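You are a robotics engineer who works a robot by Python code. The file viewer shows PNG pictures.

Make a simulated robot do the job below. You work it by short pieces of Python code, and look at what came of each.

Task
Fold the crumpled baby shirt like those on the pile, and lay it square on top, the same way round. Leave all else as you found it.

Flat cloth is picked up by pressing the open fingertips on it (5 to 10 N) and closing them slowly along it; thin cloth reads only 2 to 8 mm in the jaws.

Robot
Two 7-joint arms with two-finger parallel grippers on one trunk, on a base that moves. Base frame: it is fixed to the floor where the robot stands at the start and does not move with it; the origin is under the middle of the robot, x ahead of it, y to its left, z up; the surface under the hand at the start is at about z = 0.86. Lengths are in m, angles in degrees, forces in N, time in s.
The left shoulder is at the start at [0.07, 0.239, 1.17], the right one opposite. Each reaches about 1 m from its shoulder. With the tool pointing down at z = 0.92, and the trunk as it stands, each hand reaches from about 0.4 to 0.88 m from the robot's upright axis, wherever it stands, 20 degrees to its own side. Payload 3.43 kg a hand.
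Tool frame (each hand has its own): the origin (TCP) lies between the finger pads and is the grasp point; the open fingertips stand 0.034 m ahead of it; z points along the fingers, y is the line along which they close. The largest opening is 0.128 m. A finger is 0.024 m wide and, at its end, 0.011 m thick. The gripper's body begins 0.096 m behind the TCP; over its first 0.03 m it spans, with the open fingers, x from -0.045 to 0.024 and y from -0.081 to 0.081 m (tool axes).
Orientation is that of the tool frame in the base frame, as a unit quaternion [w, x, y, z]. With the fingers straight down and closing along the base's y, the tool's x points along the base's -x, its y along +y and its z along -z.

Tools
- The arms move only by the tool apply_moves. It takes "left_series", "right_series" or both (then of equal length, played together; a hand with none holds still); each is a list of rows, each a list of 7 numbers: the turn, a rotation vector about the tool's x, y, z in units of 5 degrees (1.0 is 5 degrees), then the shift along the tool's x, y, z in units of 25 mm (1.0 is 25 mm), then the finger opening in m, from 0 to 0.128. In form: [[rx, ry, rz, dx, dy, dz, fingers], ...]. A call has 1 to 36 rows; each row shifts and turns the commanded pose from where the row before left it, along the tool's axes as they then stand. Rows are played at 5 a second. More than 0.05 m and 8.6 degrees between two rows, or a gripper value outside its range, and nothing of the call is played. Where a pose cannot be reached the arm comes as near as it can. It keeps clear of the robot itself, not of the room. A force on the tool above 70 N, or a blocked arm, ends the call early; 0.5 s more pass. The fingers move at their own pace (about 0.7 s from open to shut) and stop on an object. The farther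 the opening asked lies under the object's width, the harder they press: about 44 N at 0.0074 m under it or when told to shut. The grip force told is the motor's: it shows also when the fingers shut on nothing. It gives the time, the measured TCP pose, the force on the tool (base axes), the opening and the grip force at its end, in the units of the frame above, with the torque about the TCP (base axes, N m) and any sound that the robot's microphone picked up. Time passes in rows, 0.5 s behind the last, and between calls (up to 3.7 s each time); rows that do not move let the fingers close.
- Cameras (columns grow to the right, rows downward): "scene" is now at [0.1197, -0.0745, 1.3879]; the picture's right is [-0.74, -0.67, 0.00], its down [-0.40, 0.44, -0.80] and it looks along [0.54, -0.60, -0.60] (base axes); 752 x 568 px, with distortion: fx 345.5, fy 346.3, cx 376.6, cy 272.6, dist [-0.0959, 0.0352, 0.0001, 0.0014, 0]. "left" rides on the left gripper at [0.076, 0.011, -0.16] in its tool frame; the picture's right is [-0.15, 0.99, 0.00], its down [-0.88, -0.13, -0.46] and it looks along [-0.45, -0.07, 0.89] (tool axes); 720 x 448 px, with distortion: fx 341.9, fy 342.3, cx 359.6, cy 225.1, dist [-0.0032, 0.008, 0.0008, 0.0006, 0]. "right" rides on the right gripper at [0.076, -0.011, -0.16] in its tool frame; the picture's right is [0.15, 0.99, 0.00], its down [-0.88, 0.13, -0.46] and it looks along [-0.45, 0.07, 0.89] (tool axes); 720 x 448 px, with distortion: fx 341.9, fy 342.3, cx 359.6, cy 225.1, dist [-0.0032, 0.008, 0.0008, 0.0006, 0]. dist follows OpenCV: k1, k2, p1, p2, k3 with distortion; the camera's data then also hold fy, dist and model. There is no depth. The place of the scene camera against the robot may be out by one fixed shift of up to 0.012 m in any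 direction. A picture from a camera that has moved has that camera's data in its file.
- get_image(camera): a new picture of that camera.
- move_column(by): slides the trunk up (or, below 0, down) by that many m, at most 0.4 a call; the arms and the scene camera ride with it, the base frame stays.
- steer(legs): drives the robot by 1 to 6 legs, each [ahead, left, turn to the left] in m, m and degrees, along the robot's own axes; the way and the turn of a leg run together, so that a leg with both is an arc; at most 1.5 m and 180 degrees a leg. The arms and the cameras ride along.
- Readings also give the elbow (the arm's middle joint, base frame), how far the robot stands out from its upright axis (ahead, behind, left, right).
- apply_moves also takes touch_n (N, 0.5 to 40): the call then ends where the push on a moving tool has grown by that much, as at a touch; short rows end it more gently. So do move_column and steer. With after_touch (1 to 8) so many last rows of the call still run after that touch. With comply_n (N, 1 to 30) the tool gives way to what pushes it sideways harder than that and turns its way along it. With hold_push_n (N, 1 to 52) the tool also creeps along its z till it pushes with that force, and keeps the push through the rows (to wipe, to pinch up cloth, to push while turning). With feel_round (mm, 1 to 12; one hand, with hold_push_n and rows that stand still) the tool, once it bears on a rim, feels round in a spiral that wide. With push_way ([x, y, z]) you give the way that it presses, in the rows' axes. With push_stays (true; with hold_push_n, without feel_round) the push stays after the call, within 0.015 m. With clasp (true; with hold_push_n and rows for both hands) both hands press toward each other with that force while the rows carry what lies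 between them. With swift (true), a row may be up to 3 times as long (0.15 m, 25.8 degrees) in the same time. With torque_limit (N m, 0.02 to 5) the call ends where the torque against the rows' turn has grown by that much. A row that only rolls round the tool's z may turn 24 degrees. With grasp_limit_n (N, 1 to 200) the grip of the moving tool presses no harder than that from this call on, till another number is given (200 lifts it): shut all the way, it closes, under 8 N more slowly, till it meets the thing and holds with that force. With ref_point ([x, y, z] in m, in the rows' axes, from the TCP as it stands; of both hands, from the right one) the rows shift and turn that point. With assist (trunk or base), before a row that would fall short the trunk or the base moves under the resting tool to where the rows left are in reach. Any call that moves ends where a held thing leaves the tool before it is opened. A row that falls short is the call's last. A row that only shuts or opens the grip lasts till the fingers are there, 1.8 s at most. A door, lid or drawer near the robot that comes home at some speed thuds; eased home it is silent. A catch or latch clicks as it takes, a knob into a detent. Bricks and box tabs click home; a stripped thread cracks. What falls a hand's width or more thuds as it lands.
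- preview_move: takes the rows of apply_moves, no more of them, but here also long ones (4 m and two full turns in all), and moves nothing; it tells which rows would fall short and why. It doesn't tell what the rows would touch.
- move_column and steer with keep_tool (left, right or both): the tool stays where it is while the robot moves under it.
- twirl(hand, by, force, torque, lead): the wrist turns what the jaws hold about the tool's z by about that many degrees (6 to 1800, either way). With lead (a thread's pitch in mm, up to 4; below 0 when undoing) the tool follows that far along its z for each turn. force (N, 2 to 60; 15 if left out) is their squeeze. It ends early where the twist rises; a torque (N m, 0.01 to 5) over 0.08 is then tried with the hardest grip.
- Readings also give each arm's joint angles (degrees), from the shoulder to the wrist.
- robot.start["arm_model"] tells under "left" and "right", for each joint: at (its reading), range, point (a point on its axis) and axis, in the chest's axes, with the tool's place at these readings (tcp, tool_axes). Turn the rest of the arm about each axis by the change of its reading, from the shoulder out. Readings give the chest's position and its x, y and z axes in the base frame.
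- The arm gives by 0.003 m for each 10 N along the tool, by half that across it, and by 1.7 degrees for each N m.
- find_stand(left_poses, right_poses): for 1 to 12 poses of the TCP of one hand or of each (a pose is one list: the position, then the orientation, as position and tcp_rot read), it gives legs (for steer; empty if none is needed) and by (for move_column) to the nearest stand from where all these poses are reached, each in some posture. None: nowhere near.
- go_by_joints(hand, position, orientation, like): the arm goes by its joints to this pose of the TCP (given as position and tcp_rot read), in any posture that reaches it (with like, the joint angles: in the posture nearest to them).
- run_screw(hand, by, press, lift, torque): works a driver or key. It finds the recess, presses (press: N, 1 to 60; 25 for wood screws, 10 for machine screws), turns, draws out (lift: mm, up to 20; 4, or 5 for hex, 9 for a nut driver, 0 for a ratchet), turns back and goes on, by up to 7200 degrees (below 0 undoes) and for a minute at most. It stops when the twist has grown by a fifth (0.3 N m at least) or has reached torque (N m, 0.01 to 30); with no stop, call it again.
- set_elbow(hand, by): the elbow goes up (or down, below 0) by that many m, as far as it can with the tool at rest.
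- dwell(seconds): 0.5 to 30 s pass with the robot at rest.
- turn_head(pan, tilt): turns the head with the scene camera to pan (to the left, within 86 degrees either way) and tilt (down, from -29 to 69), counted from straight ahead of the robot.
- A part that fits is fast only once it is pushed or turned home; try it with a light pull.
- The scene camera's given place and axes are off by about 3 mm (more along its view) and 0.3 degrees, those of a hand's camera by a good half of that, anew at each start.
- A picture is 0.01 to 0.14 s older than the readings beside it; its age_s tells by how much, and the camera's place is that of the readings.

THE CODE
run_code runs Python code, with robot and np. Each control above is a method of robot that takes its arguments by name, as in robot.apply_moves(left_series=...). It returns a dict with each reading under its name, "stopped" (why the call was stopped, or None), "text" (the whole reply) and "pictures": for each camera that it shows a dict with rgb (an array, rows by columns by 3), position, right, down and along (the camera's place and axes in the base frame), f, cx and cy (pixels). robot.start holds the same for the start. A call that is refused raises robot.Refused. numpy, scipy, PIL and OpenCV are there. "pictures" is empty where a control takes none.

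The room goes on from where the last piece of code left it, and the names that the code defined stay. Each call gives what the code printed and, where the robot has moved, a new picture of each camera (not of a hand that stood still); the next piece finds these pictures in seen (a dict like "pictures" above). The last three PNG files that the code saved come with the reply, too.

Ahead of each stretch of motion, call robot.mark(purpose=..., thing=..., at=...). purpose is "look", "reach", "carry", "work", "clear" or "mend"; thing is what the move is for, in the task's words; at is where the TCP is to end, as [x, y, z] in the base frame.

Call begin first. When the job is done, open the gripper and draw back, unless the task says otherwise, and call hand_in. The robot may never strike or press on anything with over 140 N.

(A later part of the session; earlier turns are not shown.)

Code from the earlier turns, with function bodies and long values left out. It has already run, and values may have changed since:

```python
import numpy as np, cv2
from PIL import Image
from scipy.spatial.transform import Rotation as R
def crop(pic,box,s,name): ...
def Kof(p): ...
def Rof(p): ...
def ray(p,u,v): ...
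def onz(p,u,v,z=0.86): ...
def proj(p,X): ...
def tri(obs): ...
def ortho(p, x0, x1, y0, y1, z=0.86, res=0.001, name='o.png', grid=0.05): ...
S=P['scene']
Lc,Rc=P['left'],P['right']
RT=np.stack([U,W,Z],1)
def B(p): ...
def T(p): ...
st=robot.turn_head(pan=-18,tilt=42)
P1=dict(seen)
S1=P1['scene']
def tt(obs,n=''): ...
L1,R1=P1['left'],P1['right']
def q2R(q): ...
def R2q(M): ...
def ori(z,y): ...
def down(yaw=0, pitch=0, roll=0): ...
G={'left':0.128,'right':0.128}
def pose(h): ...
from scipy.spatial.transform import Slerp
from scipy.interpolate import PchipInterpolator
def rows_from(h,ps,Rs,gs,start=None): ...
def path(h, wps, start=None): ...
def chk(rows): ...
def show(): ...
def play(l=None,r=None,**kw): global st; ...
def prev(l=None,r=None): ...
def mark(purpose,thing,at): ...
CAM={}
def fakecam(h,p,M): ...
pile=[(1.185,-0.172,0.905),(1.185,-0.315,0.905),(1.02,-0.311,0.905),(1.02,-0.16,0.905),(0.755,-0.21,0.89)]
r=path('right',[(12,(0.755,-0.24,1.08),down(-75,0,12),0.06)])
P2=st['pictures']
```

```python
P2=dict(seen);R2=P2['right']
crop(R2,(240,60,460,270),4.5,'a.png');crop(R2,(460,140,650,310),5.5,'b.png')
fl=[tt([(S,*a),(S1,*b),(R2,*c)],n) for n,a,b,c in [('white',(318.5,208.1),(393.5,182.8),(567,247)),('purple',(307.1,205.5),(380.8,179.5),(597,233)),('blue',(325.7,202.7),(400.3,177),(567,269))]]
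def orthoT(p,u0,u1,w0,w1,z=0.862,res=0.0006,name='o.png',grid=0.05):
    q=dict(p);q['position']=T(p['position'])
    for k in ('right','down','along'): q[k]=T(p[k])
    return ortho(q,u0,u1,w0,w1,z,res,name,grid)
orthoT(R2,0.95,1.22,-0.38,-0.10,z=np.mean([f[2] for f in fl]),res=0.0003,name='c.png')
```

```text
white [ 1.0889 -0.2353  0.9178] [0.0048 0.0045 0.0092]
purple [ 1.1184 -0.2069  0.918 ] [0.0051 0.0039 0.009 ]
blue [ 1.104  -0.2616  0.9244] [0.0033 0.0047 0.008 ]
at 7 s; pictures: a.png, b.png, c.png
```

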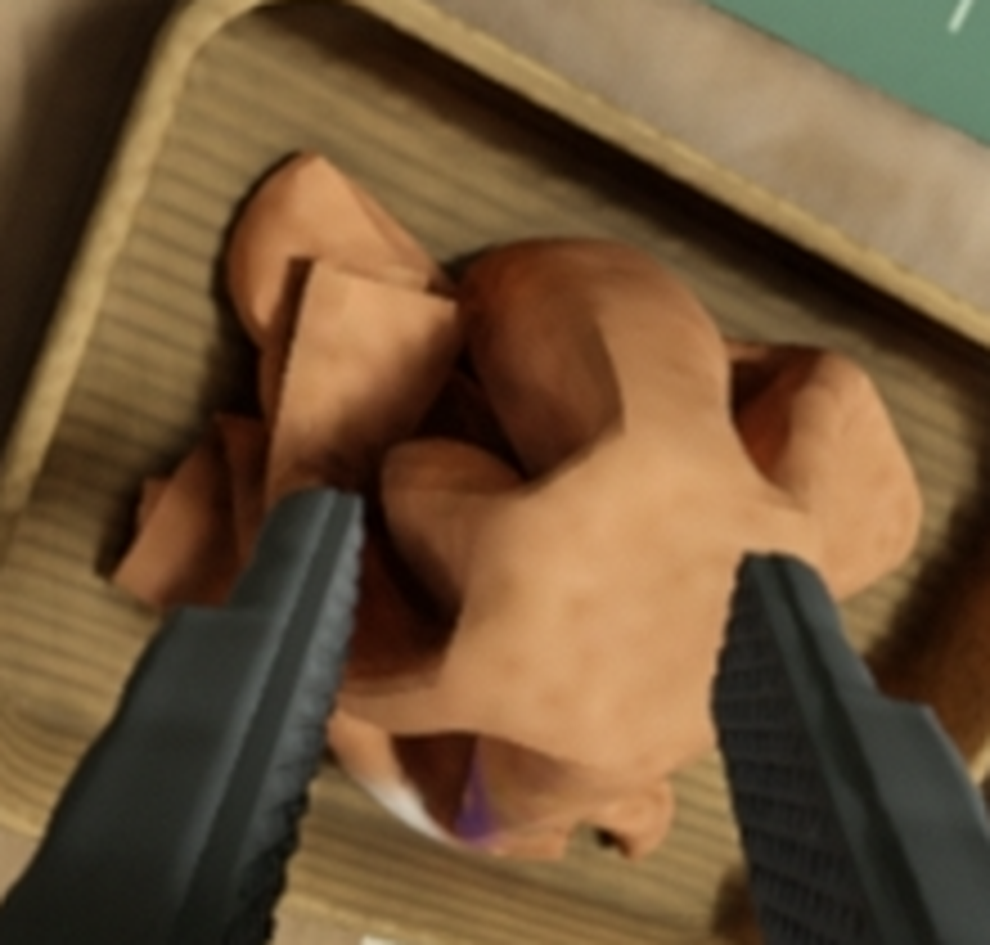

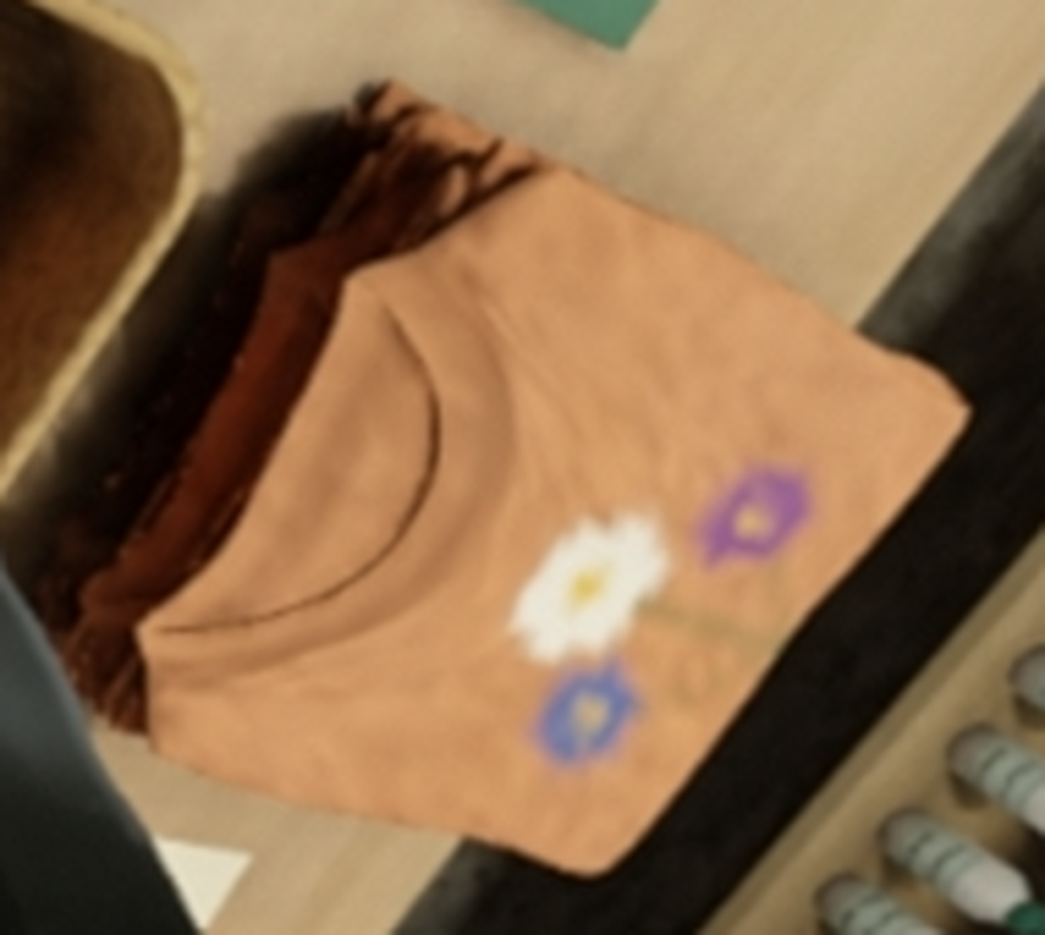

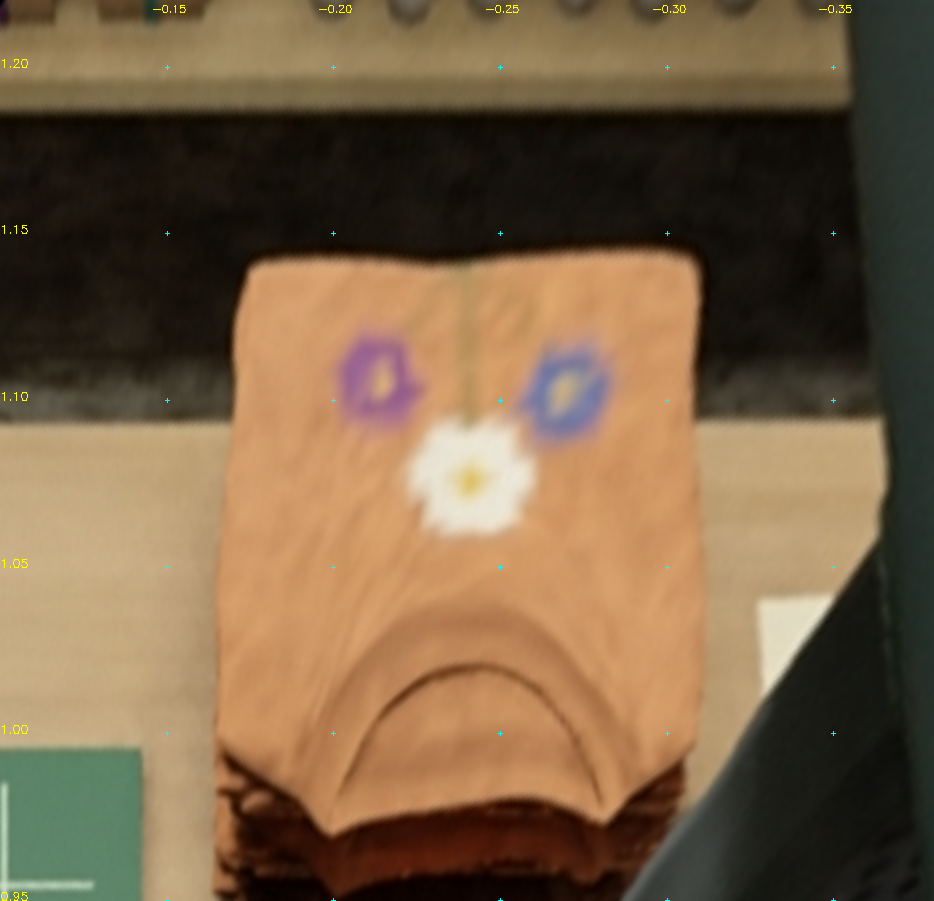

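```python
from scipy.optimize import least_squares
from scipy.ndimage import gaussian_filter
def patch(p,c,half=0.02,res=0.0005,z=0.862):
    a=np.arange(-half,half+1e-9,res);UU,WW=np.meshgrid(c[0]+a,c[1]+a,indexing='ij')
    X=np.stack([UU.ravel(),WW.ravel(),np.full(UU.size,z)],1)@RT.T
    uv=proj(p,X).astype(np.float32)
    H,Wd=p['rgb'].shape[:2]
    if uv[:,0].min()<0 or uv[:,1].min()<0 or uv[:,0].max()>Wd-1 or uv[:,1].max()>H-1: return None,a
    return cv2.remap(p['rgb'],uv[:,0].reshape(UU.shape),uv[:,1].reshape(UU.shape),cv2.INTER_CUBIC).astype(float),a
def gridobs(p,off=(0,0)):
    out=[]
    for i in range(1,9):
        for j in range(1,12):
            c=np.array([0.611+0.05*i+off[0],-0.132+0.05*j+off[1]])
            im,a=patch(p,c)
            if im is None: continue
            green=(im[...,1]>im[...,0]+8)&(im[...,1]>60)
            if green.mean()<0.9 or im[...,1].min()<45: continue
            g=im[...,0]; r=[]
            for ax in (1,0):
                pr=gaussian_filter(g.mean(ax),2);k=pr.argmax()
                if k<8 or k>len(a)-9 or pr[k]-np.median(pr)<12: break
                w=np.clip(pr[k-8:k+9]-(pr[k]+np.median(pr))/2,0,None);r.append((w*a[k-8:k+9]).sum()/w.sum())
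            if len(r)==2: out.append((i,j,*proj(p,B([c[0]+r[0],c[1]+r[1],0.862]))[0],*r))
    return np.array(out)
views=[('scene',S),('scene',S1),('scene',P2['scene']),('left',Lc),('left',L1),('right',Rc),('right',R1),('right',R2)]
OBS=[gridobs(p) for _,p in views]
for (n,p),o in zip(views,OBS): print(n,len(o),o[:,4:].mean(0).round(4) if len(o) else None,o[:,4:].std(0).round(4) if len(o) else None)
def corr(p,x,extra=None):
    q=dict(p);A=Rof(p);q['position']=np.array(p['position'])+A.T@x[:3]+(0 if extra is None else extra)
    A=R.from_rotvec(x[3:6]).as_matrix()@A;q['right'],q['down'],q['along']=A;return q
idx={'scene':0,'left':1,'right':2}
heads=[0.2,-25.1,-25.1]
def res(x):
    m=x[:4];cs=x[4:22].reshape(3,6);sh=x[22:25];out=[]
    for k,((n,p),o) in enumerate(zip(views,OBS)):
        if not len(o): continue
        ex=R.from_euler('z',heads[k],degrees=True).apply(sh) if n=='scene' else None
        q=corr(p,cs[idx[n]],ex)
        ca,sa=np.cos(m[2]),np.sin(m[2]);gu,gw=0.05*o[:,0],0.05*o[:,1]
        X=np.stack([m[0]+ca*gu-sa*gw,m[1]+sa*gu+ca*gw,np.full(len(o),m[3])],1)@RT.T
        out.append(((proj(q,X)-o[:,2:4])/(0.5*np.sqrt(max(len(o)/8,1)))).ravel())
    out+= [cs[0,:3]/0.003,cs[0,3:]/0.005,cs[1:,:3].ravel()/0.0017,cs[1:,3:].ravel()/0.003,sh/0.007]
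    return np.concatenate(out)
x0=np.r_[0.611,-0.132,0,0.862,np.zeros(21)]
sol=least_squares(res,x0,loss='soft_l1');x=sol.x
print(x[:4].round(4),x[4:22].reshape(3,6).round(4),x[22:].round(4),np.abs(sol.fun).mean())
CX=x[4:22].reshape(3,6);SH=x[22:25]
```

```text
scene 77 [0.0063 0.0076] [0.0013 0.0018]
scene 80 [0.0051 0.0065] [0.0013 0.0018]
scene 79 [0.005  0.0063] [0.0013 0.0018]
left 18 [-0.0022 -0.0049] [0.0012 0.0005]
left 42 [-0.0003 -0.0037] [0.0007 0.0004]
right 6 [-0.0003 -0.0032] [0.0002 0.0003]
right 12 [-0.003  -0.0052] [0.0006 0.0004]
right 4 [-0.0042 -0.0067] [0.0004 0.0003]
[ 6.089e-01 -1.365e-01 -2.000e-04  8.614e-01] [[ 0.0055 -0.0003  0.0009  0.0002 -0.0041 -0.0004]
 [-0.0007 -0.0007  0.0011 -0.0004 -0.0014  0.0063]
 [ 0.0001 -0.0011 -0.0005 -0.0032 -0.0003 -0.007 ]] [-0.0002 -0.0014 -0.0049] 0.12906036638841453
at 7 s; pictures: none, as the robot has not moved
```

```python
def cal(n,p,head=None):
    if head is None: head=st['robot x, y, heading'][2]
    return corr(p,CX[idx[n]],R.from_euler('z',head,degrees=True).apply(SH) if n=='scene' else None)
def pics(d=None): return {n:cal(n,p) for n,p in (d or seen).items()}
cS,cS1,cL1,cR1,cR2=cal('scene',S,0.2),cal('scene',S1),cal('left',L1),cal('right',R1),cal('right',R2)
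def cp(box,s,x,y): return (box[0]+x/s-.5,box[1]+y/s-.5)
f=lambda x,y:cp((240,60),4.5,x,y)
A=tt([(cL1,137.3,220.6),(cR1,428.9,287.5),(cS1,438.7,270.3),(cR2,*f(313,262))],'A')
Bb=tt([(cL1,151.7,241.7),(cR1,426.5,305.1),(cS1,431.7,261.2),(cR2,*f(457,300))],'B')
tt([(cL1,73,212.5),(cR1,367.3,264.3),(cR2,*f(113,577))],'C')
tt([(cL1,119,246.5),(cR2,*f(400,450))],'lobe')
tt([(cL1,*cp((0,160),4.5,715,215)),(cR1,*cp((310,220),5,652,292)),(cR2,*f(313,152))],'under flap')
g=lambda x,y:cp((460,140),5.5,x,y)
fl=[tt([(cS,*a),(cS1,*b),(cR2,*c)],n) for n,a,b,c in [('white',(318.5,208.1),(393.5,182.8),g(588,587)),('purple',(307.1,205.5),(380.8,179.5),g(755,520)),('blue',(325.7,202.7),(400.3,177),g(588,712))]]
zp=np.mean([q[2] for q in fl])
for n,xy in [('far L',(972,408)),('far R',(597,880)),('near L',(557,165)),('near R',(150,740)),('neck L',(348,278)),('neck R',(137,630))]: print(n,T(onz(cR2,*g(*xy),zp)).round(4))
im=cR2['rgb'].copy()
orthoT(cR2,0.68,0.93,-0.36,-0.14,z=0.892,res=0.0003,name='c.png',grid=0.02)
```

```text
A [ 0.7389 -0.2132  0.8906] [0.0018 0.0013 0.0005 0.0008]
B [ 0.7691 -0.2098  0.8908] [0.0017 0.0016 0.002  0.0008]
C [ 0.7232 -0.2987  0.8738] [0.0022 0.0012 0.002 ]
lobe [ 0.7655 -0.2399  0.9041] [0.0005 0.0005]
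under flap [ 0.7338 -0.1949  0.8715] [0.0009 0.001  0.0005]
white [ 1.0807 -0.2403  0.9175] [0.0001 0.0012 0.0011]
purple [ 1.1112 -0.2131  0.9177] [0.0006 0.0006 0.0011]
blue [ 1.1005 -0.2682  0.9214] [0.001  0.0011 0.0008]
far L [ 1.1424 -0.1737  0.9189]
far R [ 1.1433 -0.3102  0.9189]
near L [ 0.9999 -0.1636  0.9189]
near R [ 0.9941 -0.3048  0.9189]
neck L [ 0.9709 -0.1979  0.9189]
neck R [ 0.974  -0.2808  0.9189]
at 7 s; pictures: c.png
```

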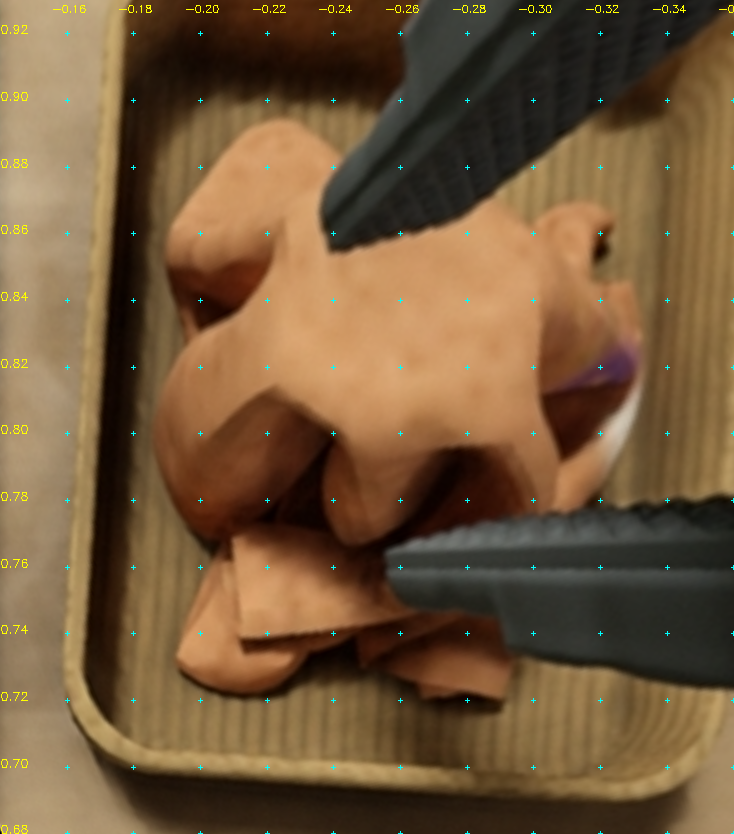

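```python
mark('reach','crumpled baby shirt',(0.7505,-0.222,0.914))
r=path('right',[(5,(0.7505,-0.222,0.965),down(-88),0.042),(9,(0.7505,-0.222,0.914),down(-88),0.042)])
print(chk(r))
play(r=r)
```

```text
(np.float64(3.6), np.float64(0.022))
left [0.675  0.065  1.0971] z [-0.  0. -1.] y [0. 1. 0.] F [0.8 0.5 0.1] w 0.1281 gf 0.1 q [99.3, 8.3, -76.3, 92.3, -80.1, 104.5, -93.7] el [0.62 0.39 1.25]
right [ 0.7512 -0.2227  0.9132] z [-0.   -0.01 -1.  ] y [ 1.    0.04 -0.  ] F [0.  0.  1.2] w 0.0422 gf 0.0 q [-56.5, 143.5, 30.7, 96.8, -62.5, 53.4, -55.5] el [ 0.51 -0.36  1.34]
t 9.4 stopped None chest [0.13  0.12  1.169]
["right joints allow a turn about the tool's z of: [230.0, -120.0]"]
at 9 s; pictures: scene, right
```

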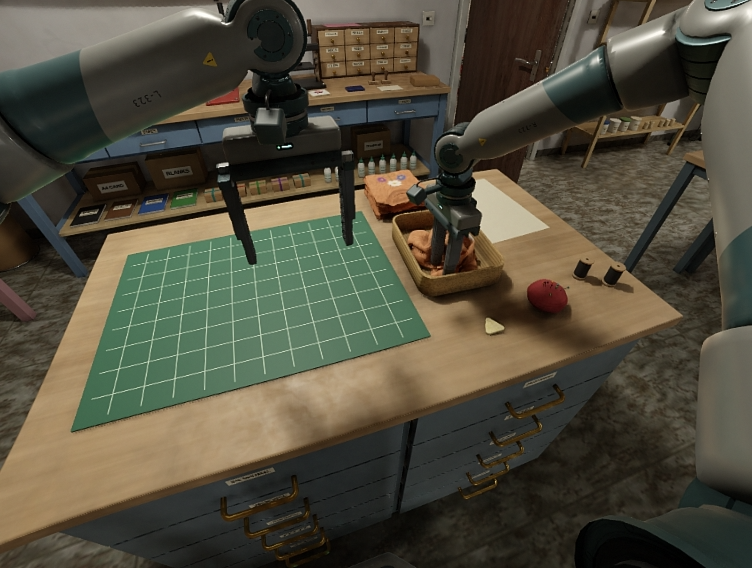

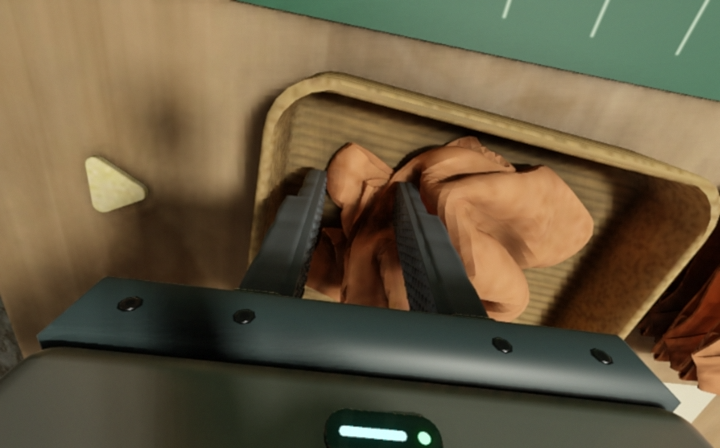

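```python
def still(g,n=1): return [[0,0,0,0,0,0,g]]*n
play(r=still(0.028)+still(0.014)+still(0.0)+still(0.0))
mark('carry','crumpled baby shirt',(0.76,-0.225,1.10))
if st['right_grip_width']>0.001:
    play(r=path('right',[(8,(0.76,-0.225,1.10),down(-80),0.0)]))
```

```text
left [0.6749 0.0651 1.0971] z [-0.  0. -1.] y [0. 1. 0.] F [0.1 0.4 0.4] w 0.1281 gf 0.1 q [99.3, 8.3, -76.3, 92.2, -80.1, 104.5, -93.7] el [0.62 0.39 1.25]
right [ 0.7515 -0.2227  0.9131] z [-0. -0. -1.] y [ 1.    0.04 -0.  ] F [-1.1  0.3  1. ] w 0.006 gf 13.4 q [-56.6, 143.4, 30.8, 96.6, -62.3, 53.5, -55.8] el [ 0.5  -0.36  1.34]
t 20.4 stopped None chest [0.13  0.12  1.169]
["right joints allow a turn about the tool's z of: [230.0, -120.0]"]
left [0.6751 0.065  1.097 ] z [-0.  0. -1.] y [0. 1. 0.] F [ 1.2 -0.3 -0.3] w 0.1281 gf 0.0 q [99.2, 8.3, -76.3, 92.3, -80.2, 104.5, -93.7] el [0.62 0.39 1.25]
right [ 0.7582 -0.2237  1.099 ] z [ 0. -0. -1.] y [0.99 0.17 0.  ] F [-0.4 -0.3 -0.3] w 0.006 gf 13.2 q [-44.5, 141.1, 40.9, 89.9, -55.4, 76.0, -68.2] el [ 0.45 -0.37  1.4 ]
t 22.6 stopped None chest [0.131 0.118 1.171]
["right joints allow a turn about the tool's z of: [240.0, -110.0]"]
at 23 s; pictures: scene, right
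```

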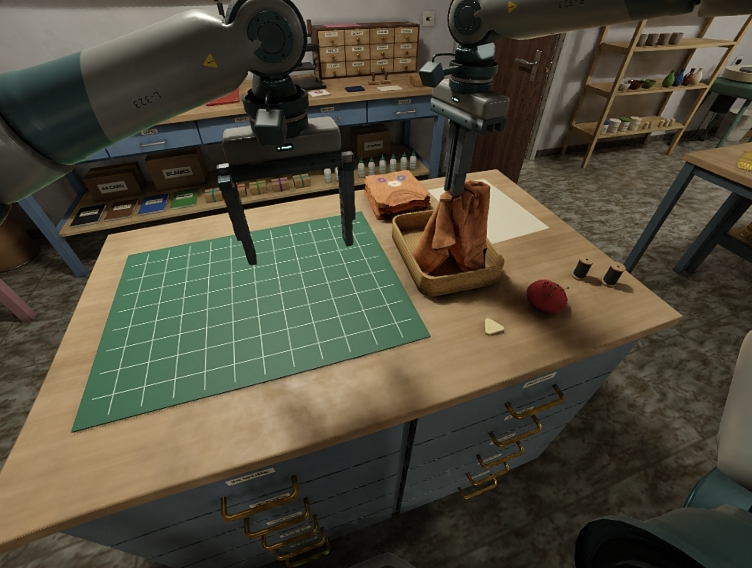

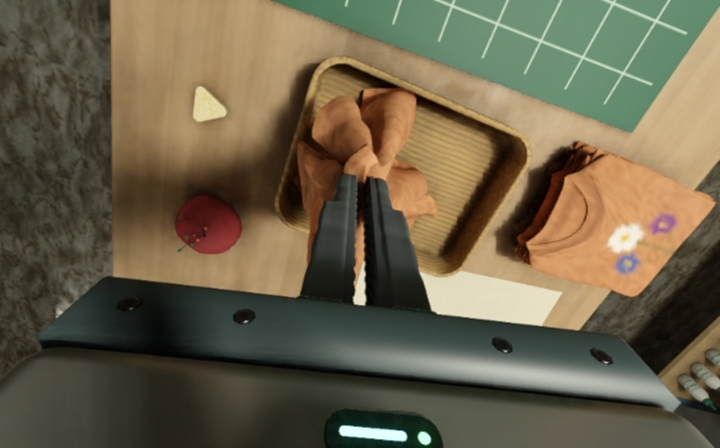

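```python
AM=robot.start['arm_model']
def fk(h,q):
    m=AM[h];Mx=np.eye(3);t=np.zeros(3);pts=[]
    for i in range(7):
        a=np.array(m['axis'][i]);a=a/np.linalg.norm(a);c=np.array(m['point'][i]);pts.append(Mx@c+t)
        Ri=R.from_rotvec(a*np.radians(q[i]-m['at'][i])).as_matrix()
        t=t+Mx@(c-Ri@c);Mx=Mx@Ri
    C=RT.T@np.array(st['chest axes']).T if False else RT.T@np.array(st['chest axes']).T
    return Mx@np.array(m['tcp'])+t,Mx@np.array(m['tool_axes']).T,np.array(pts)
def chest():
    A=np.array(st['chest axes']); return T(st['chest position']),RT.T@A
def fkT(h,q,ch=None):
    c,A=ch or chest();p,M,pts=fk(h,q);return c+A@p,A@M,c+pts@A.T
for h in ('left','right'):
    p,M,pts=fkT(h,st[h+'_joint angles']);print(p.round(3),pose(h)[0].round(3),np.abs(M-pose(h)[1]).max().round(3),pts[3].round(2))
def ik(h,p,M,q0,ch=None):
    rg=np.array(AM[h]['range']);q0=np.clip(np.array(q0,float),rg[:,0]+1e-3,rg[:,1]-1e-3)
    def f(q):
        a,b,_=fkT(h,q,ch);return np.r_[(a-p)*1000,R.from_matrix(M.T@b).as_rotvec(degrees=True)*3,(q-q0)*0.01]
    s=least_squares(f,q0,bounds=(rg[:,0],rg[:,1]));return s.x,np.linalg.norm(s.fun[:6])
def sim(h,rows,ch=None,every=4):
    p,M=pose(h);q=st[h+'_joint angles']
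    for k,r in enumerate(rows):
        p=p+M@np.array(r[3:6])*.025;M=M@R.from_rotvec(np.array(r[:3])*5,degrees=True).as_matrix()
        q,e=ik(h,p,M,q,ch)
        if k%every==every-1 or k==len(rows)-1: print(k+1,q.round(0),round(e,1),fkT(h,q,ch)[2][3].round(2))
r=path('right',[(7,(0.76,-0.21,1.27),down(-75,-20),0.0),(20,(0.76,0.06,1.33),down(-70,-45),0.0)])
for M in (down(110,-50),down(-40,50)):
    l=path('left',[(10,(0.68,0.28,1.10),Slerp([0,1],R.from_matrix([pose('left')[1],M]))(0.5).as_matrix(),0.09),(20,(0.68,0.32,1.08),M,0.06)])
    prev(l,r);sim('left',l)
sim('right',r)
```

```text
[0.518 0.5   1.105] [0.675 0.065 1.097] 0.769 [0.24 0.67 1.25]
[0.793 0.378 1.11 ] [ 0.758 -0.224  1.099] 0.695 [0.71 0.05 1.41]
L 20 (np.float64(5.9), np.float64(0.03))
R 20 (np.float64(3.0), np.float64(0.032))
right hand would fall short: row 15, 16, 17, 18, 19, 20 (row 15: joint 2 at its end (1 is at the shoulder); short by 0.018 m and 1.0 degrees; another posture of the arm reaches the last pose; with assist the robot looks for a place from which the rows are in reach)
4 [ 111.  -23.  -90.   69.  -58.   74. -118.] 45.0 [0.37 0.47 1.31]
8 [ 106.  -23.  -90.   53.  -52.   87. -111.] 10.0 [0.37 0.48 1.28]
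12 [103. -19. -90.  52. -46.  85. -96.] 0.0 [0.36 0.51 1.26]
16 [100. -10. -91.  61. -42.  72. -77.] 0.0 [0.33 0.57 1.24]
20 [ 99.  -3. -94.  74. -40.  55. -57.] 0.0 [0.3  0.61 1.24]
L 20 (np.float64(3.2), np.float64(0.03))
R 20 (np.float64(3.0), np.float64(0.032))
right hand would fall short: row 15, 16, 17, 18, 19, 20 (row 15: joint 2 at its end (1 is at the shoulder); short by 0.018 m and 1.0 degrees; another posture of the arm reaches the last pose; with assist the robot looks for a place from which the rows are in reach)
4 [ 115.  -23.  -90.   77.  -70.   70. -138.] 29.0 [0.36 0.46 1.33]
8 [ 111.  -17.  -90.   78.  -74.   69. -150.] 0.0 [0.35 0.51 1.32]
12 [ 107.   -8.  -90.   86.  -80.   60. -156.] 0.0 [0.32 0.57 1.3 ]
16 [ 102.   -2.  -89.   92.  -85.   51. -164.] 0.0 [0.29 0.61 1.26]
20 [  96.    3.  -88.   96.  -90.   42. -172.] 4.2 [0.27 0.64 1.22]
4 [ 34. 147. -57.  94. -35.  84. -96.] 0.0 [ 0.43 -0.29  1.47]
8 [ 34. 144. -53.  83. -26.  97. -99.] 0.0 [ 0.45 -0.29  1.46]
12 [ 33. 143. -48.  82. -18.  99. -96.] 0.0 [ 0.46 -0.28  1.46]
16 [ 29. 142. -41.  87.  -9.  94. -90.] 0.0 [ 0.48 -0.27  1.47]
20 [ 22. 140. -31.  93.   1.  83. -85.] 0.0 [ 0.51 -0.24  1.48]
at 23 s; pictures: scene
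```

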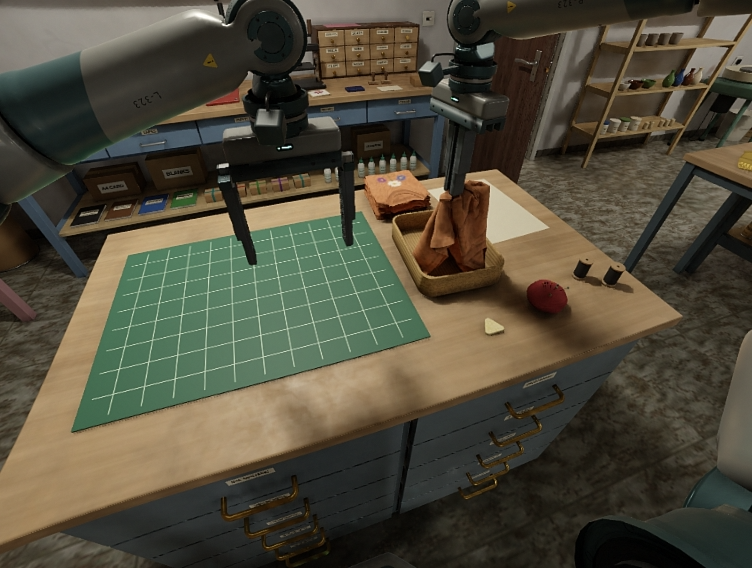

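```python
def chest():
    A=np.array(st['chest axes']).T; return T(st['chest position']),RT.T@A
for h in ('left','right'):
    p,M,pts=fkT(h,st[h+'_joint angles']);print(p.round(3),pose(h)[0].round(3),np.abs(M-pose(h)[1]).max().round(3),pts[3].round(2))
def prev(l=None,r=None):
    a={}
    n=max(len(l or []),len(r or []))
    if l: a['left_series']=l+[[0,0,0,0,0,0,l[-1][6]]]*(n-len(l)); print('L',len(l),chk(l))
    if r: a['right_series']=r+[[0,0,0,0,0,0,r[-1][6]]]*(n-len(r)); print('R',len(r),chk(r))
    print(robot.preview_move(**a)['text'])
r=path('right',[(7,(0.75,-0.21,1.27),down(-80,-25),0.0),(18,(0.72,0.03,1.31),down(-90,-55),0.0)])
for M in (down(110,-50),down(-40,50)):
    l=path('left',[(18,(0.68,0.30,1.08),M,0.06)])
    prev(l,r);sim('left',l)
sim('right',r)
```

```text
[0.671 0.066 1.1  ] [0.675 0.065 1.097] 0.005 [0.62 0.39 1.25]
[ 0.754 -0.224  1.104] [ 0.758 -0.224  1.099] 0.003 [ 0.45 -0.37  1.4 ]
L 18 (np.float64(6.5), np.float64(0.016))
R 18 (np.float64(3.6), np.float64(0.034))
every row is in reach
4 [ 95.  18. -72.  97. -76.  98. -75.] 0.0 [0.61 0.46 1.21]
8 [ 90.  32. -68. 104. -73.  89. -58.] 0.0 [0.58 0.56 1.18]
12 [ 84.  45. -65. 111. -72.  78. -43.] 0.0 [0.52 0.64 1.15]
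16 [ 79.  58. -62. 118. -73.  65. -25.] 0.0 [0.45 0.71 1.14]
18 [ 76.  63. -62. 121. -76.  58. -14.] 0.0 [0.42 0.73 1.13]
L 18 (np.float64(3.5), np.float64(0.016))
R 18 (np.float64(3.6), np.float64(0.034))
every row is in reach
4 [ 98.  17. -75. 106. -88. 100. -99.] 0.0 [0.61 0.45 1.24]
8 [  96.   29.  -73.  120.  -96.   94. -107.] 0.0 [0.59 0.53 1.22]
12 [  91.   43.  -71.  130. -104.   85. -119.] 0.0 [0.54 0.62 1.19]
16 [  85.   56.  -68.  136. -109.   71. -134.] 0.0 [0.46 0.7  1.16]
18 [  81.   62.  -67.  137. -111.   63. -141.] 0.0 [0.43 0.72 1.15]
4 [-43. 140.  48.  74. -41.  90. -78.] 0.0 [ 0.44 -0.38  1.41]
8 [-43. 139.  53.  66. -31.  96. -78.] 0.0 [ 0.44 -0.38  1.41]
12 [-43. 138.  56.  72. -22.  88. -71.] 0.0 [ 0.44 -0.39  1.4 ]
16 [-44. 139.  59.  83. -15.  70. -63.] 0.0 [ 0.44 -0.38  1.41]
18 [-45. 141.  61.  89. -12.  59. -60.] 0.0 [ 0.45 -0.37  1.41]
at 23 s; pictures: scene
```

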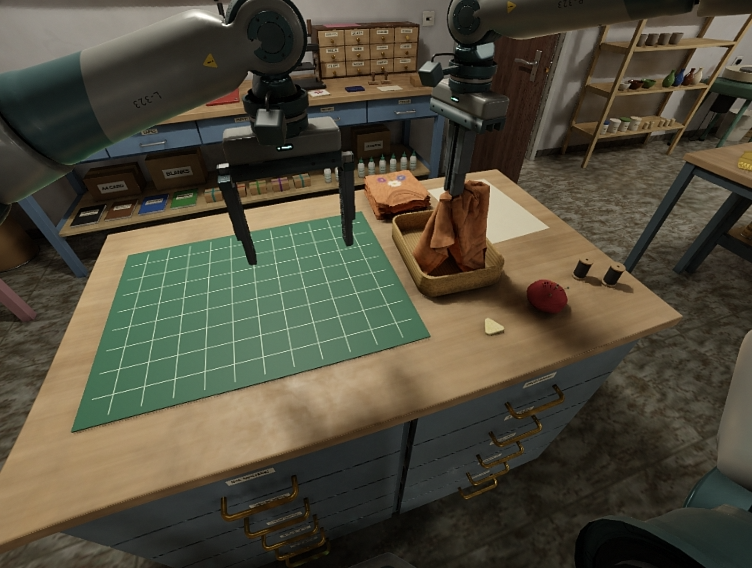

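```python
r=path('right',[(8,(0.75,-0.21,1.29),down(-80,-28),0.0),(18,(0.72,0.03,1.32),down(-90,-60),0.0)])
l=path('left',[(18,(0.70,0.25,1.12),down(105,-78),0.06)])
print(chk(l),chk(r))
t=robot.preview_move(left_series=l,right_series=r)['text'];print(t)
if 'every row' in t:
    mark('carry','crumpled baby shirt',(0.72,0.03,1.32))
    play(l,r)
```

```text
(np.float64(6.9), np.float64(0.013)) (np.float64(3.5), np.float64(0.036))
every row is in reach
left [0.6992 0.2542 1.1193] z [ 0.25 -0.95 -0.21] y [-0.97 -0.26 -0.  ] F [-0.1 -0.3  0.4] w 0.06 gf 0.1 q [65.3, 60.9, -57.7, 118.6, -56.3, 33.7, -39.0] el [0.41 0.72 1.09]
right [0.7187 0.0307 1.3208] z [-0.    0.86 -0.5 ] y [ 1.  0. -0.] F [ 0.5  0.2 -0.2] w 0.0064 gf 12.9 q [-45.6, 139.3, 62.6, 90.1, -8.4, 57.3, -61.4] el [ 0.45 -0.38  1.4 ]
t 28.2 stopped None chest [0.129 0.122 1.169]
["left joints allow a turn about the tool's z of: [150.0, -300.0]", "right joints allow a turn about the tool's z of: [250.0, -130.0]"]
at 28 s; pictures: scene, right, left
```

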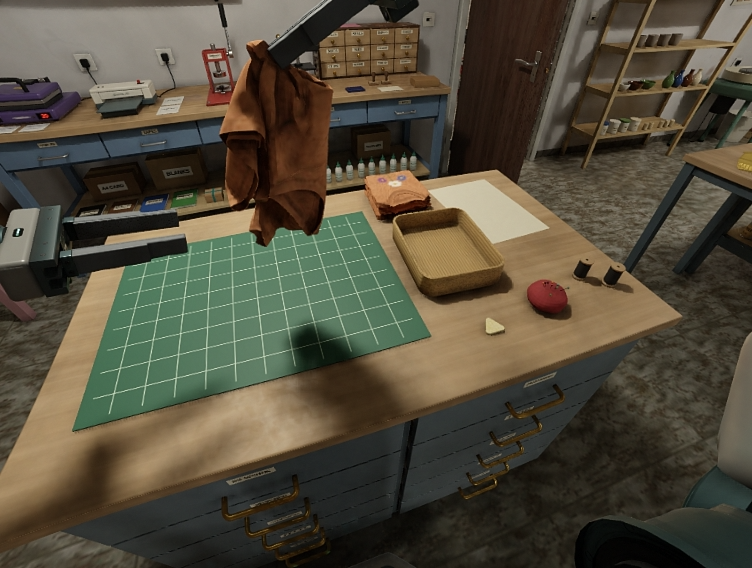

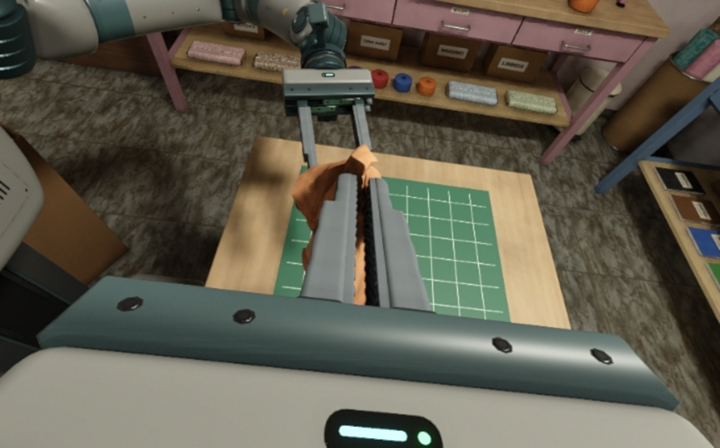

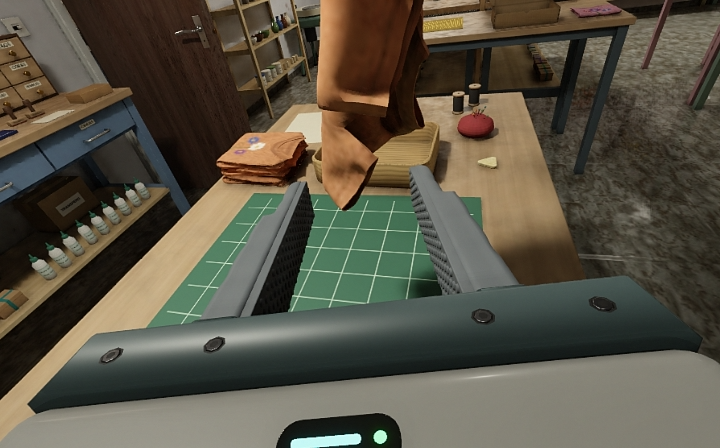

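```python
C3=pics()
def cropb(pic,box,s,name,gam=0.7):
    im=Image.fromarray((255*(pic['rgb']/255.)**gam).astype(np.uint8)).crop(box)
    im=im.resize((int(im.width*s),int(im.height*s)),Image.LANCZOS); im.save(name)
cropb(C3['scene'],(190,20,370,260),4.5,'a.png');cropb(C3['left'],(280,0,470,220),4.5,'b.png')
```

```text
at 28 s; pictures: a.png, b.png
```

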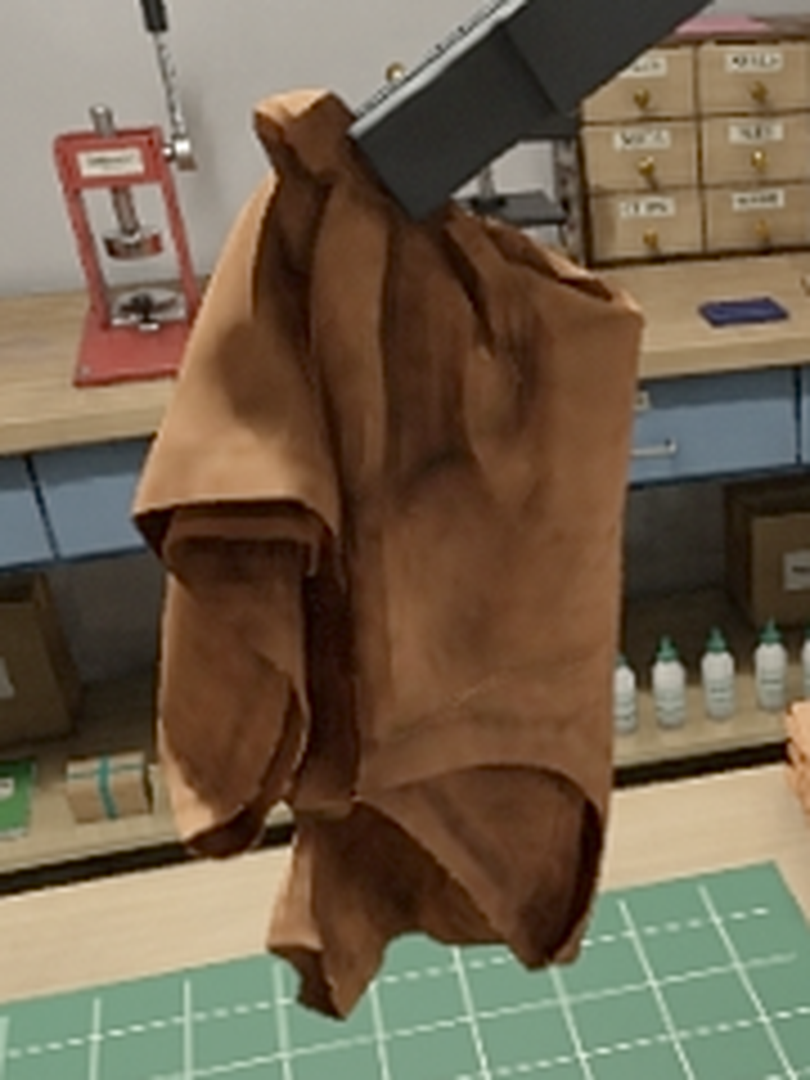

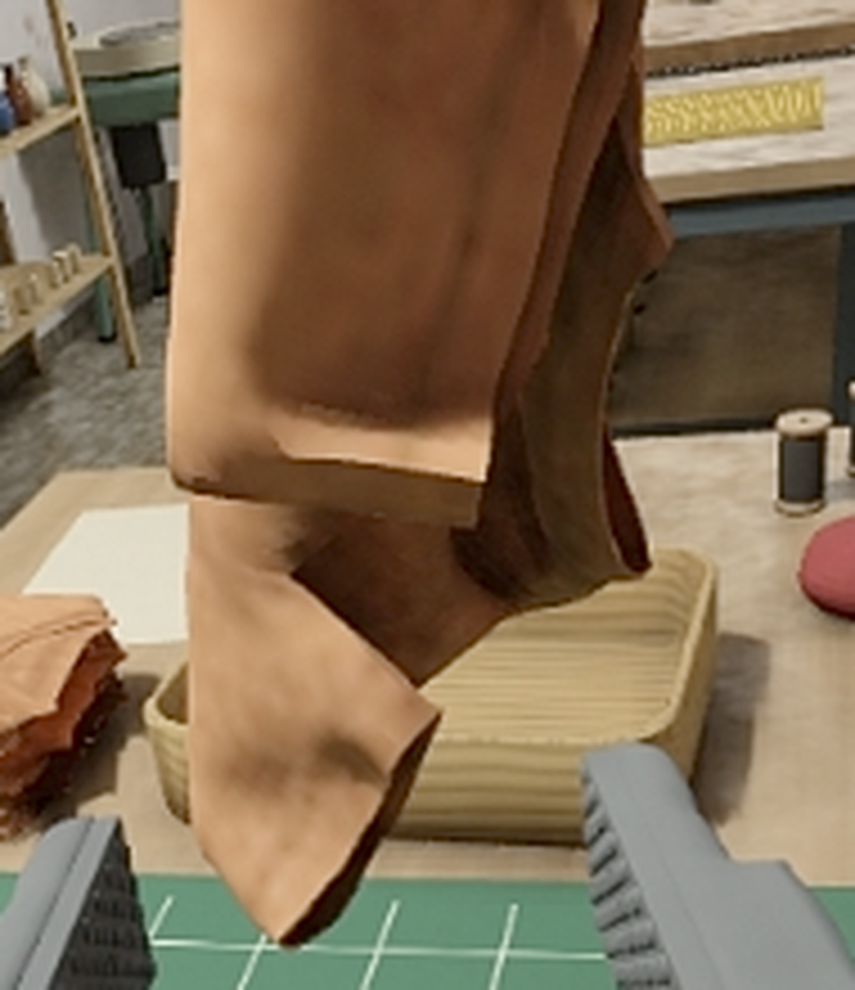

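```python
s=lambda x,y:cp((190,20),4.5,x,y); l_=lambda x,y:cp((280,0),4.5,x,y)
cs,cl=C3['scene'],C3['left']
tt([(cs,*s(340,1020)),(cl,*l_(285,945))],'lowest')
tt([(cs,*s(268,945)),(cl,*l_(440,712))],'lowest other')
tt([(cs,*s(320,950)),(cl,*l_(440,712))],'lowest other b')
tt([(cs,*s(560,965)),(cl,*l_(645,572))],'neck low')
tt([(cs,*s(357,797)),(cl,*l_(668,255))],'neck pt')
tt([(cs,*s(215,857)),(cl,*l_(475,525))],'e1 a')
tt([(cs,*s(185,845)),(cl,*l_(175,487))],'e1 b')
tt([(cs,*s(245,805)),(cl,*l_(485,482))],'e1 c')
tt([(cs,*s(215,857)),(cl,*l_(175,487))],'e1 d')
ims=[robot.get_image(camera='scene')['pictures']['scene']['rgb'].astype(float) for _ in range(6)]
av=dict(cs);av['rgb']=np.mean(ims,0).astype(np.uint8)
cropb(av,(210,110,350,255),7,'a.png',0.55)
cropb(av,(210,25,350,160),7,'b.png',0.55)
cropb(C3['right'],(270,120,420,310),5,'c.png',0.7)
```

```text
lowest [0.7633 0.1175 1.0195] [0.0016 0.0016]
lowest other [0.7173 0.1309 1.0869] [0.0012 0.0012]
lowest other b [0.7212 0.1156 1.0786] [0.0011 0.0011]
neck low [0.6888 0.0411 1.0751] [0.0008 0.0008]
neck pt [0.6778 0.0925 1.1543] [0.0004 0.0004]
e1 a [0.7062 0.1382 1.1268] [0. 0.]
e1 b [0.747  0.1487 1.1265] [0.0145 0.0145]
e1 c [0.7085 0.1273 1.135 ] [0.0055 0.0055]
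e1 d [0.7493 0.1406 1.1216] [0.0168 0.0168]
at 32 s; pictures: a.png, b.png, c.png
```

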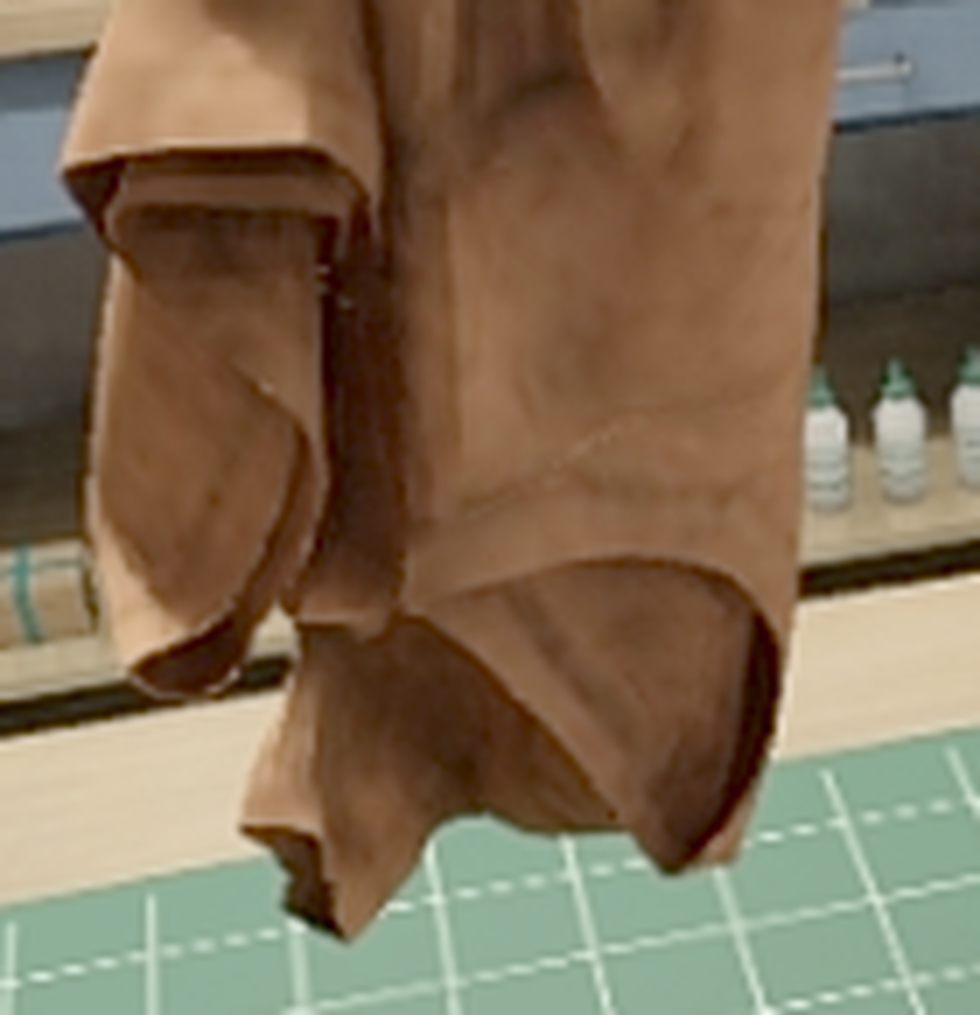

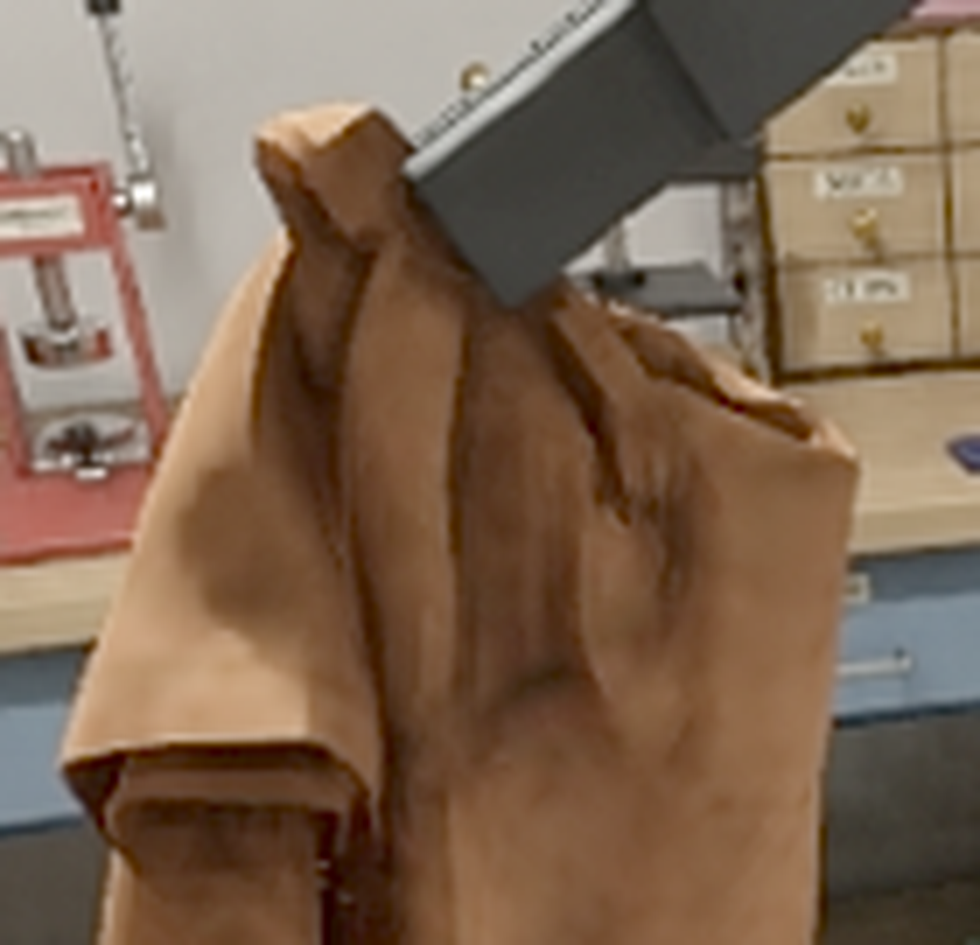

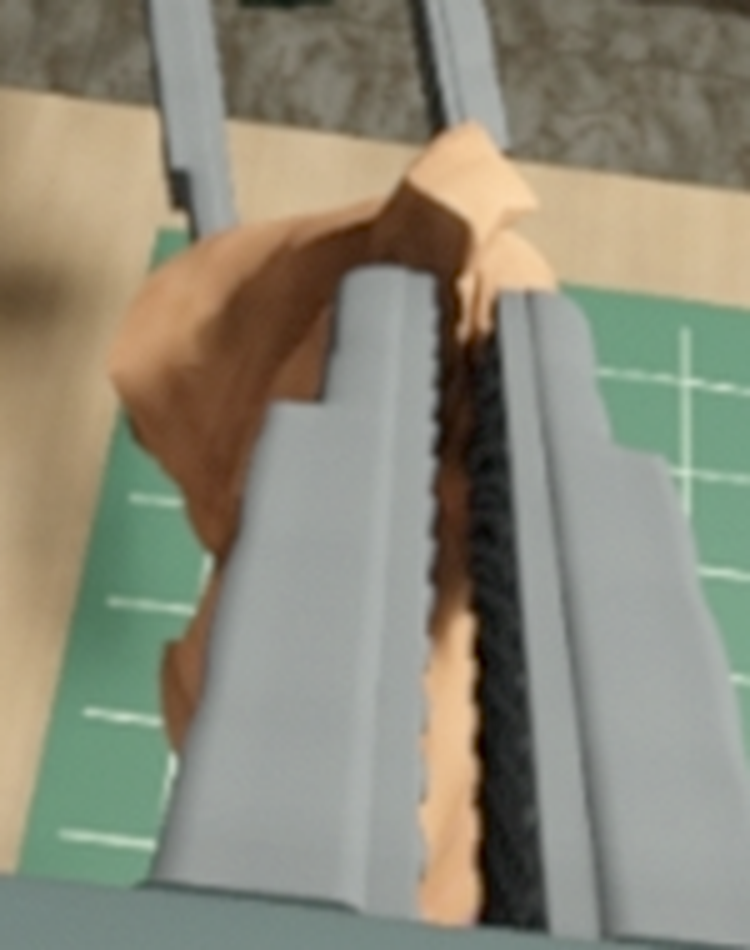

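```python
M=down(100,-76);tip=np.array([0.760,0.116,1.037]);tcp=tip-M[:,2]*0.016
l=path('left',[(5,tcp-M[:,2]*0.065,M,0.075),(9,tcp,M,0.07)])
print(chk(l),tcp)
t=robot.preview_move(left_series=l)['text'];print(t)
if 'every row' in t:
    mark('reach','sleeve of the baby shirt',tcp)
    play(l)
```

```text
(np.float64(1.1), np.float64(0.024)) [0.75730416 0.13128888 1.04087075]
every row is in reach
left [0.7573 0.1291 1.04  ] z [ 0.17 -0.96 -0.24] y [-0.98 -0.18  0.  ] F [-0.1  0.3  0.3] w 0.0702 gf 0.1 q [66.0, 41.7, -66.5, 105.3, -64.6, 32.7, -41.3] el [0.52 0.62 1.04]
right [0.7223 0.0293 1.3198] z [-0.    0.86 -0.5 ] y [ 1.  0. -0.] F [ 0.4 -0.5 -0.9] w 0.0064 gf 12.4 q [-45.7, 139.2, 62.6, 90.2, -8.5, 57.3, -61.5] el [ 0.45 -0.38  1.4 ]
t 35.2 stopped None chest [0.13  0.121 1.17 ]
["left joints allow a turn about the tool's z of: [140.0, -320.0]"]
at 35 s; pictures: scene, left
```

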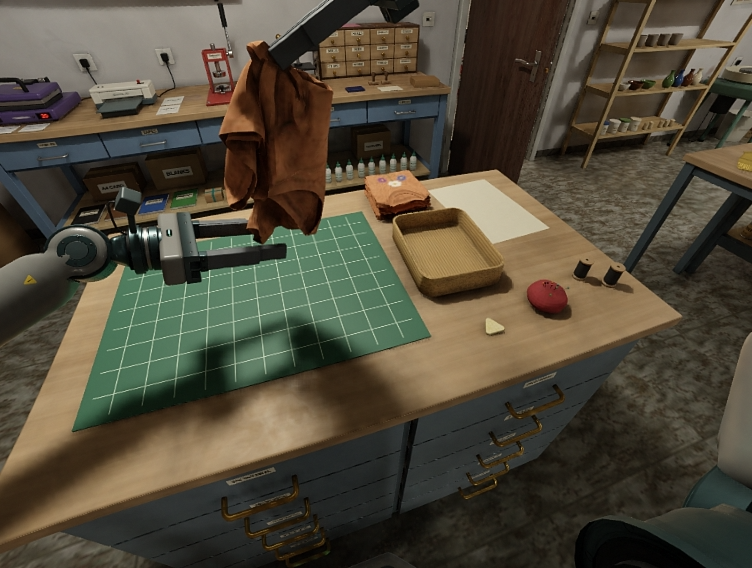

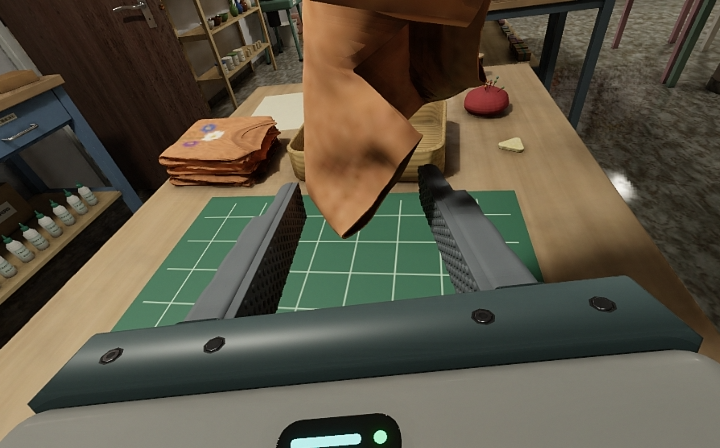

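```python
C4=pics();cropb(C4['left'],(150,105,300,195),6.5,'a.png',0.6)
play(l=still(0.045)+still(0.02)+still(0.0)+still(0.0))
l=path('left',[(7,(0.75,0.245,1.17),down(100,-62),0.0),(16,(0.73,0.19,1.41),down(100,-42),0.0)])
r=path('right',[(16,(0.72,0.0,1.24),down(-90,-60),0.0)])
prev(l,r)
```

```text
left [0.7572 0.1289 1.0418] z [ 0.17 -0.96 -0.24] y [-0.98 -0.17  0.  ] F [ 0.1 -0.3  0.4] w 0.0027 gf 43.6 q [66.0, 41.8, -66.3, 105.3, -64.6, 32.9, -41.5] el [0.52 0.62 1.04]
right [0.7222 0.0292 1.3199] z [-0.    0.86 -0.5 ] y [ 1.  0. -0.] F [-0.8 -0.6 -0.2] w 0.0064 gf 12.5 q [-45.6, 139.2, 62.6, 90.2, -8.5, 57.3, -61.5] el [ 0.45 -0.38  1.4 ]
t 38.2 stopped None chest [0.13  0.121 1.17 ]
["left joints allow a turn about the tool's z of: [140.0, -320.0]"]
L 16 (np.float64(2.2), np.float64(0.035))
R 16 (np.float64(0.0), np.float64(0.007))
every row is in reach
at 38 s; pictures: scene, left, a.png
```

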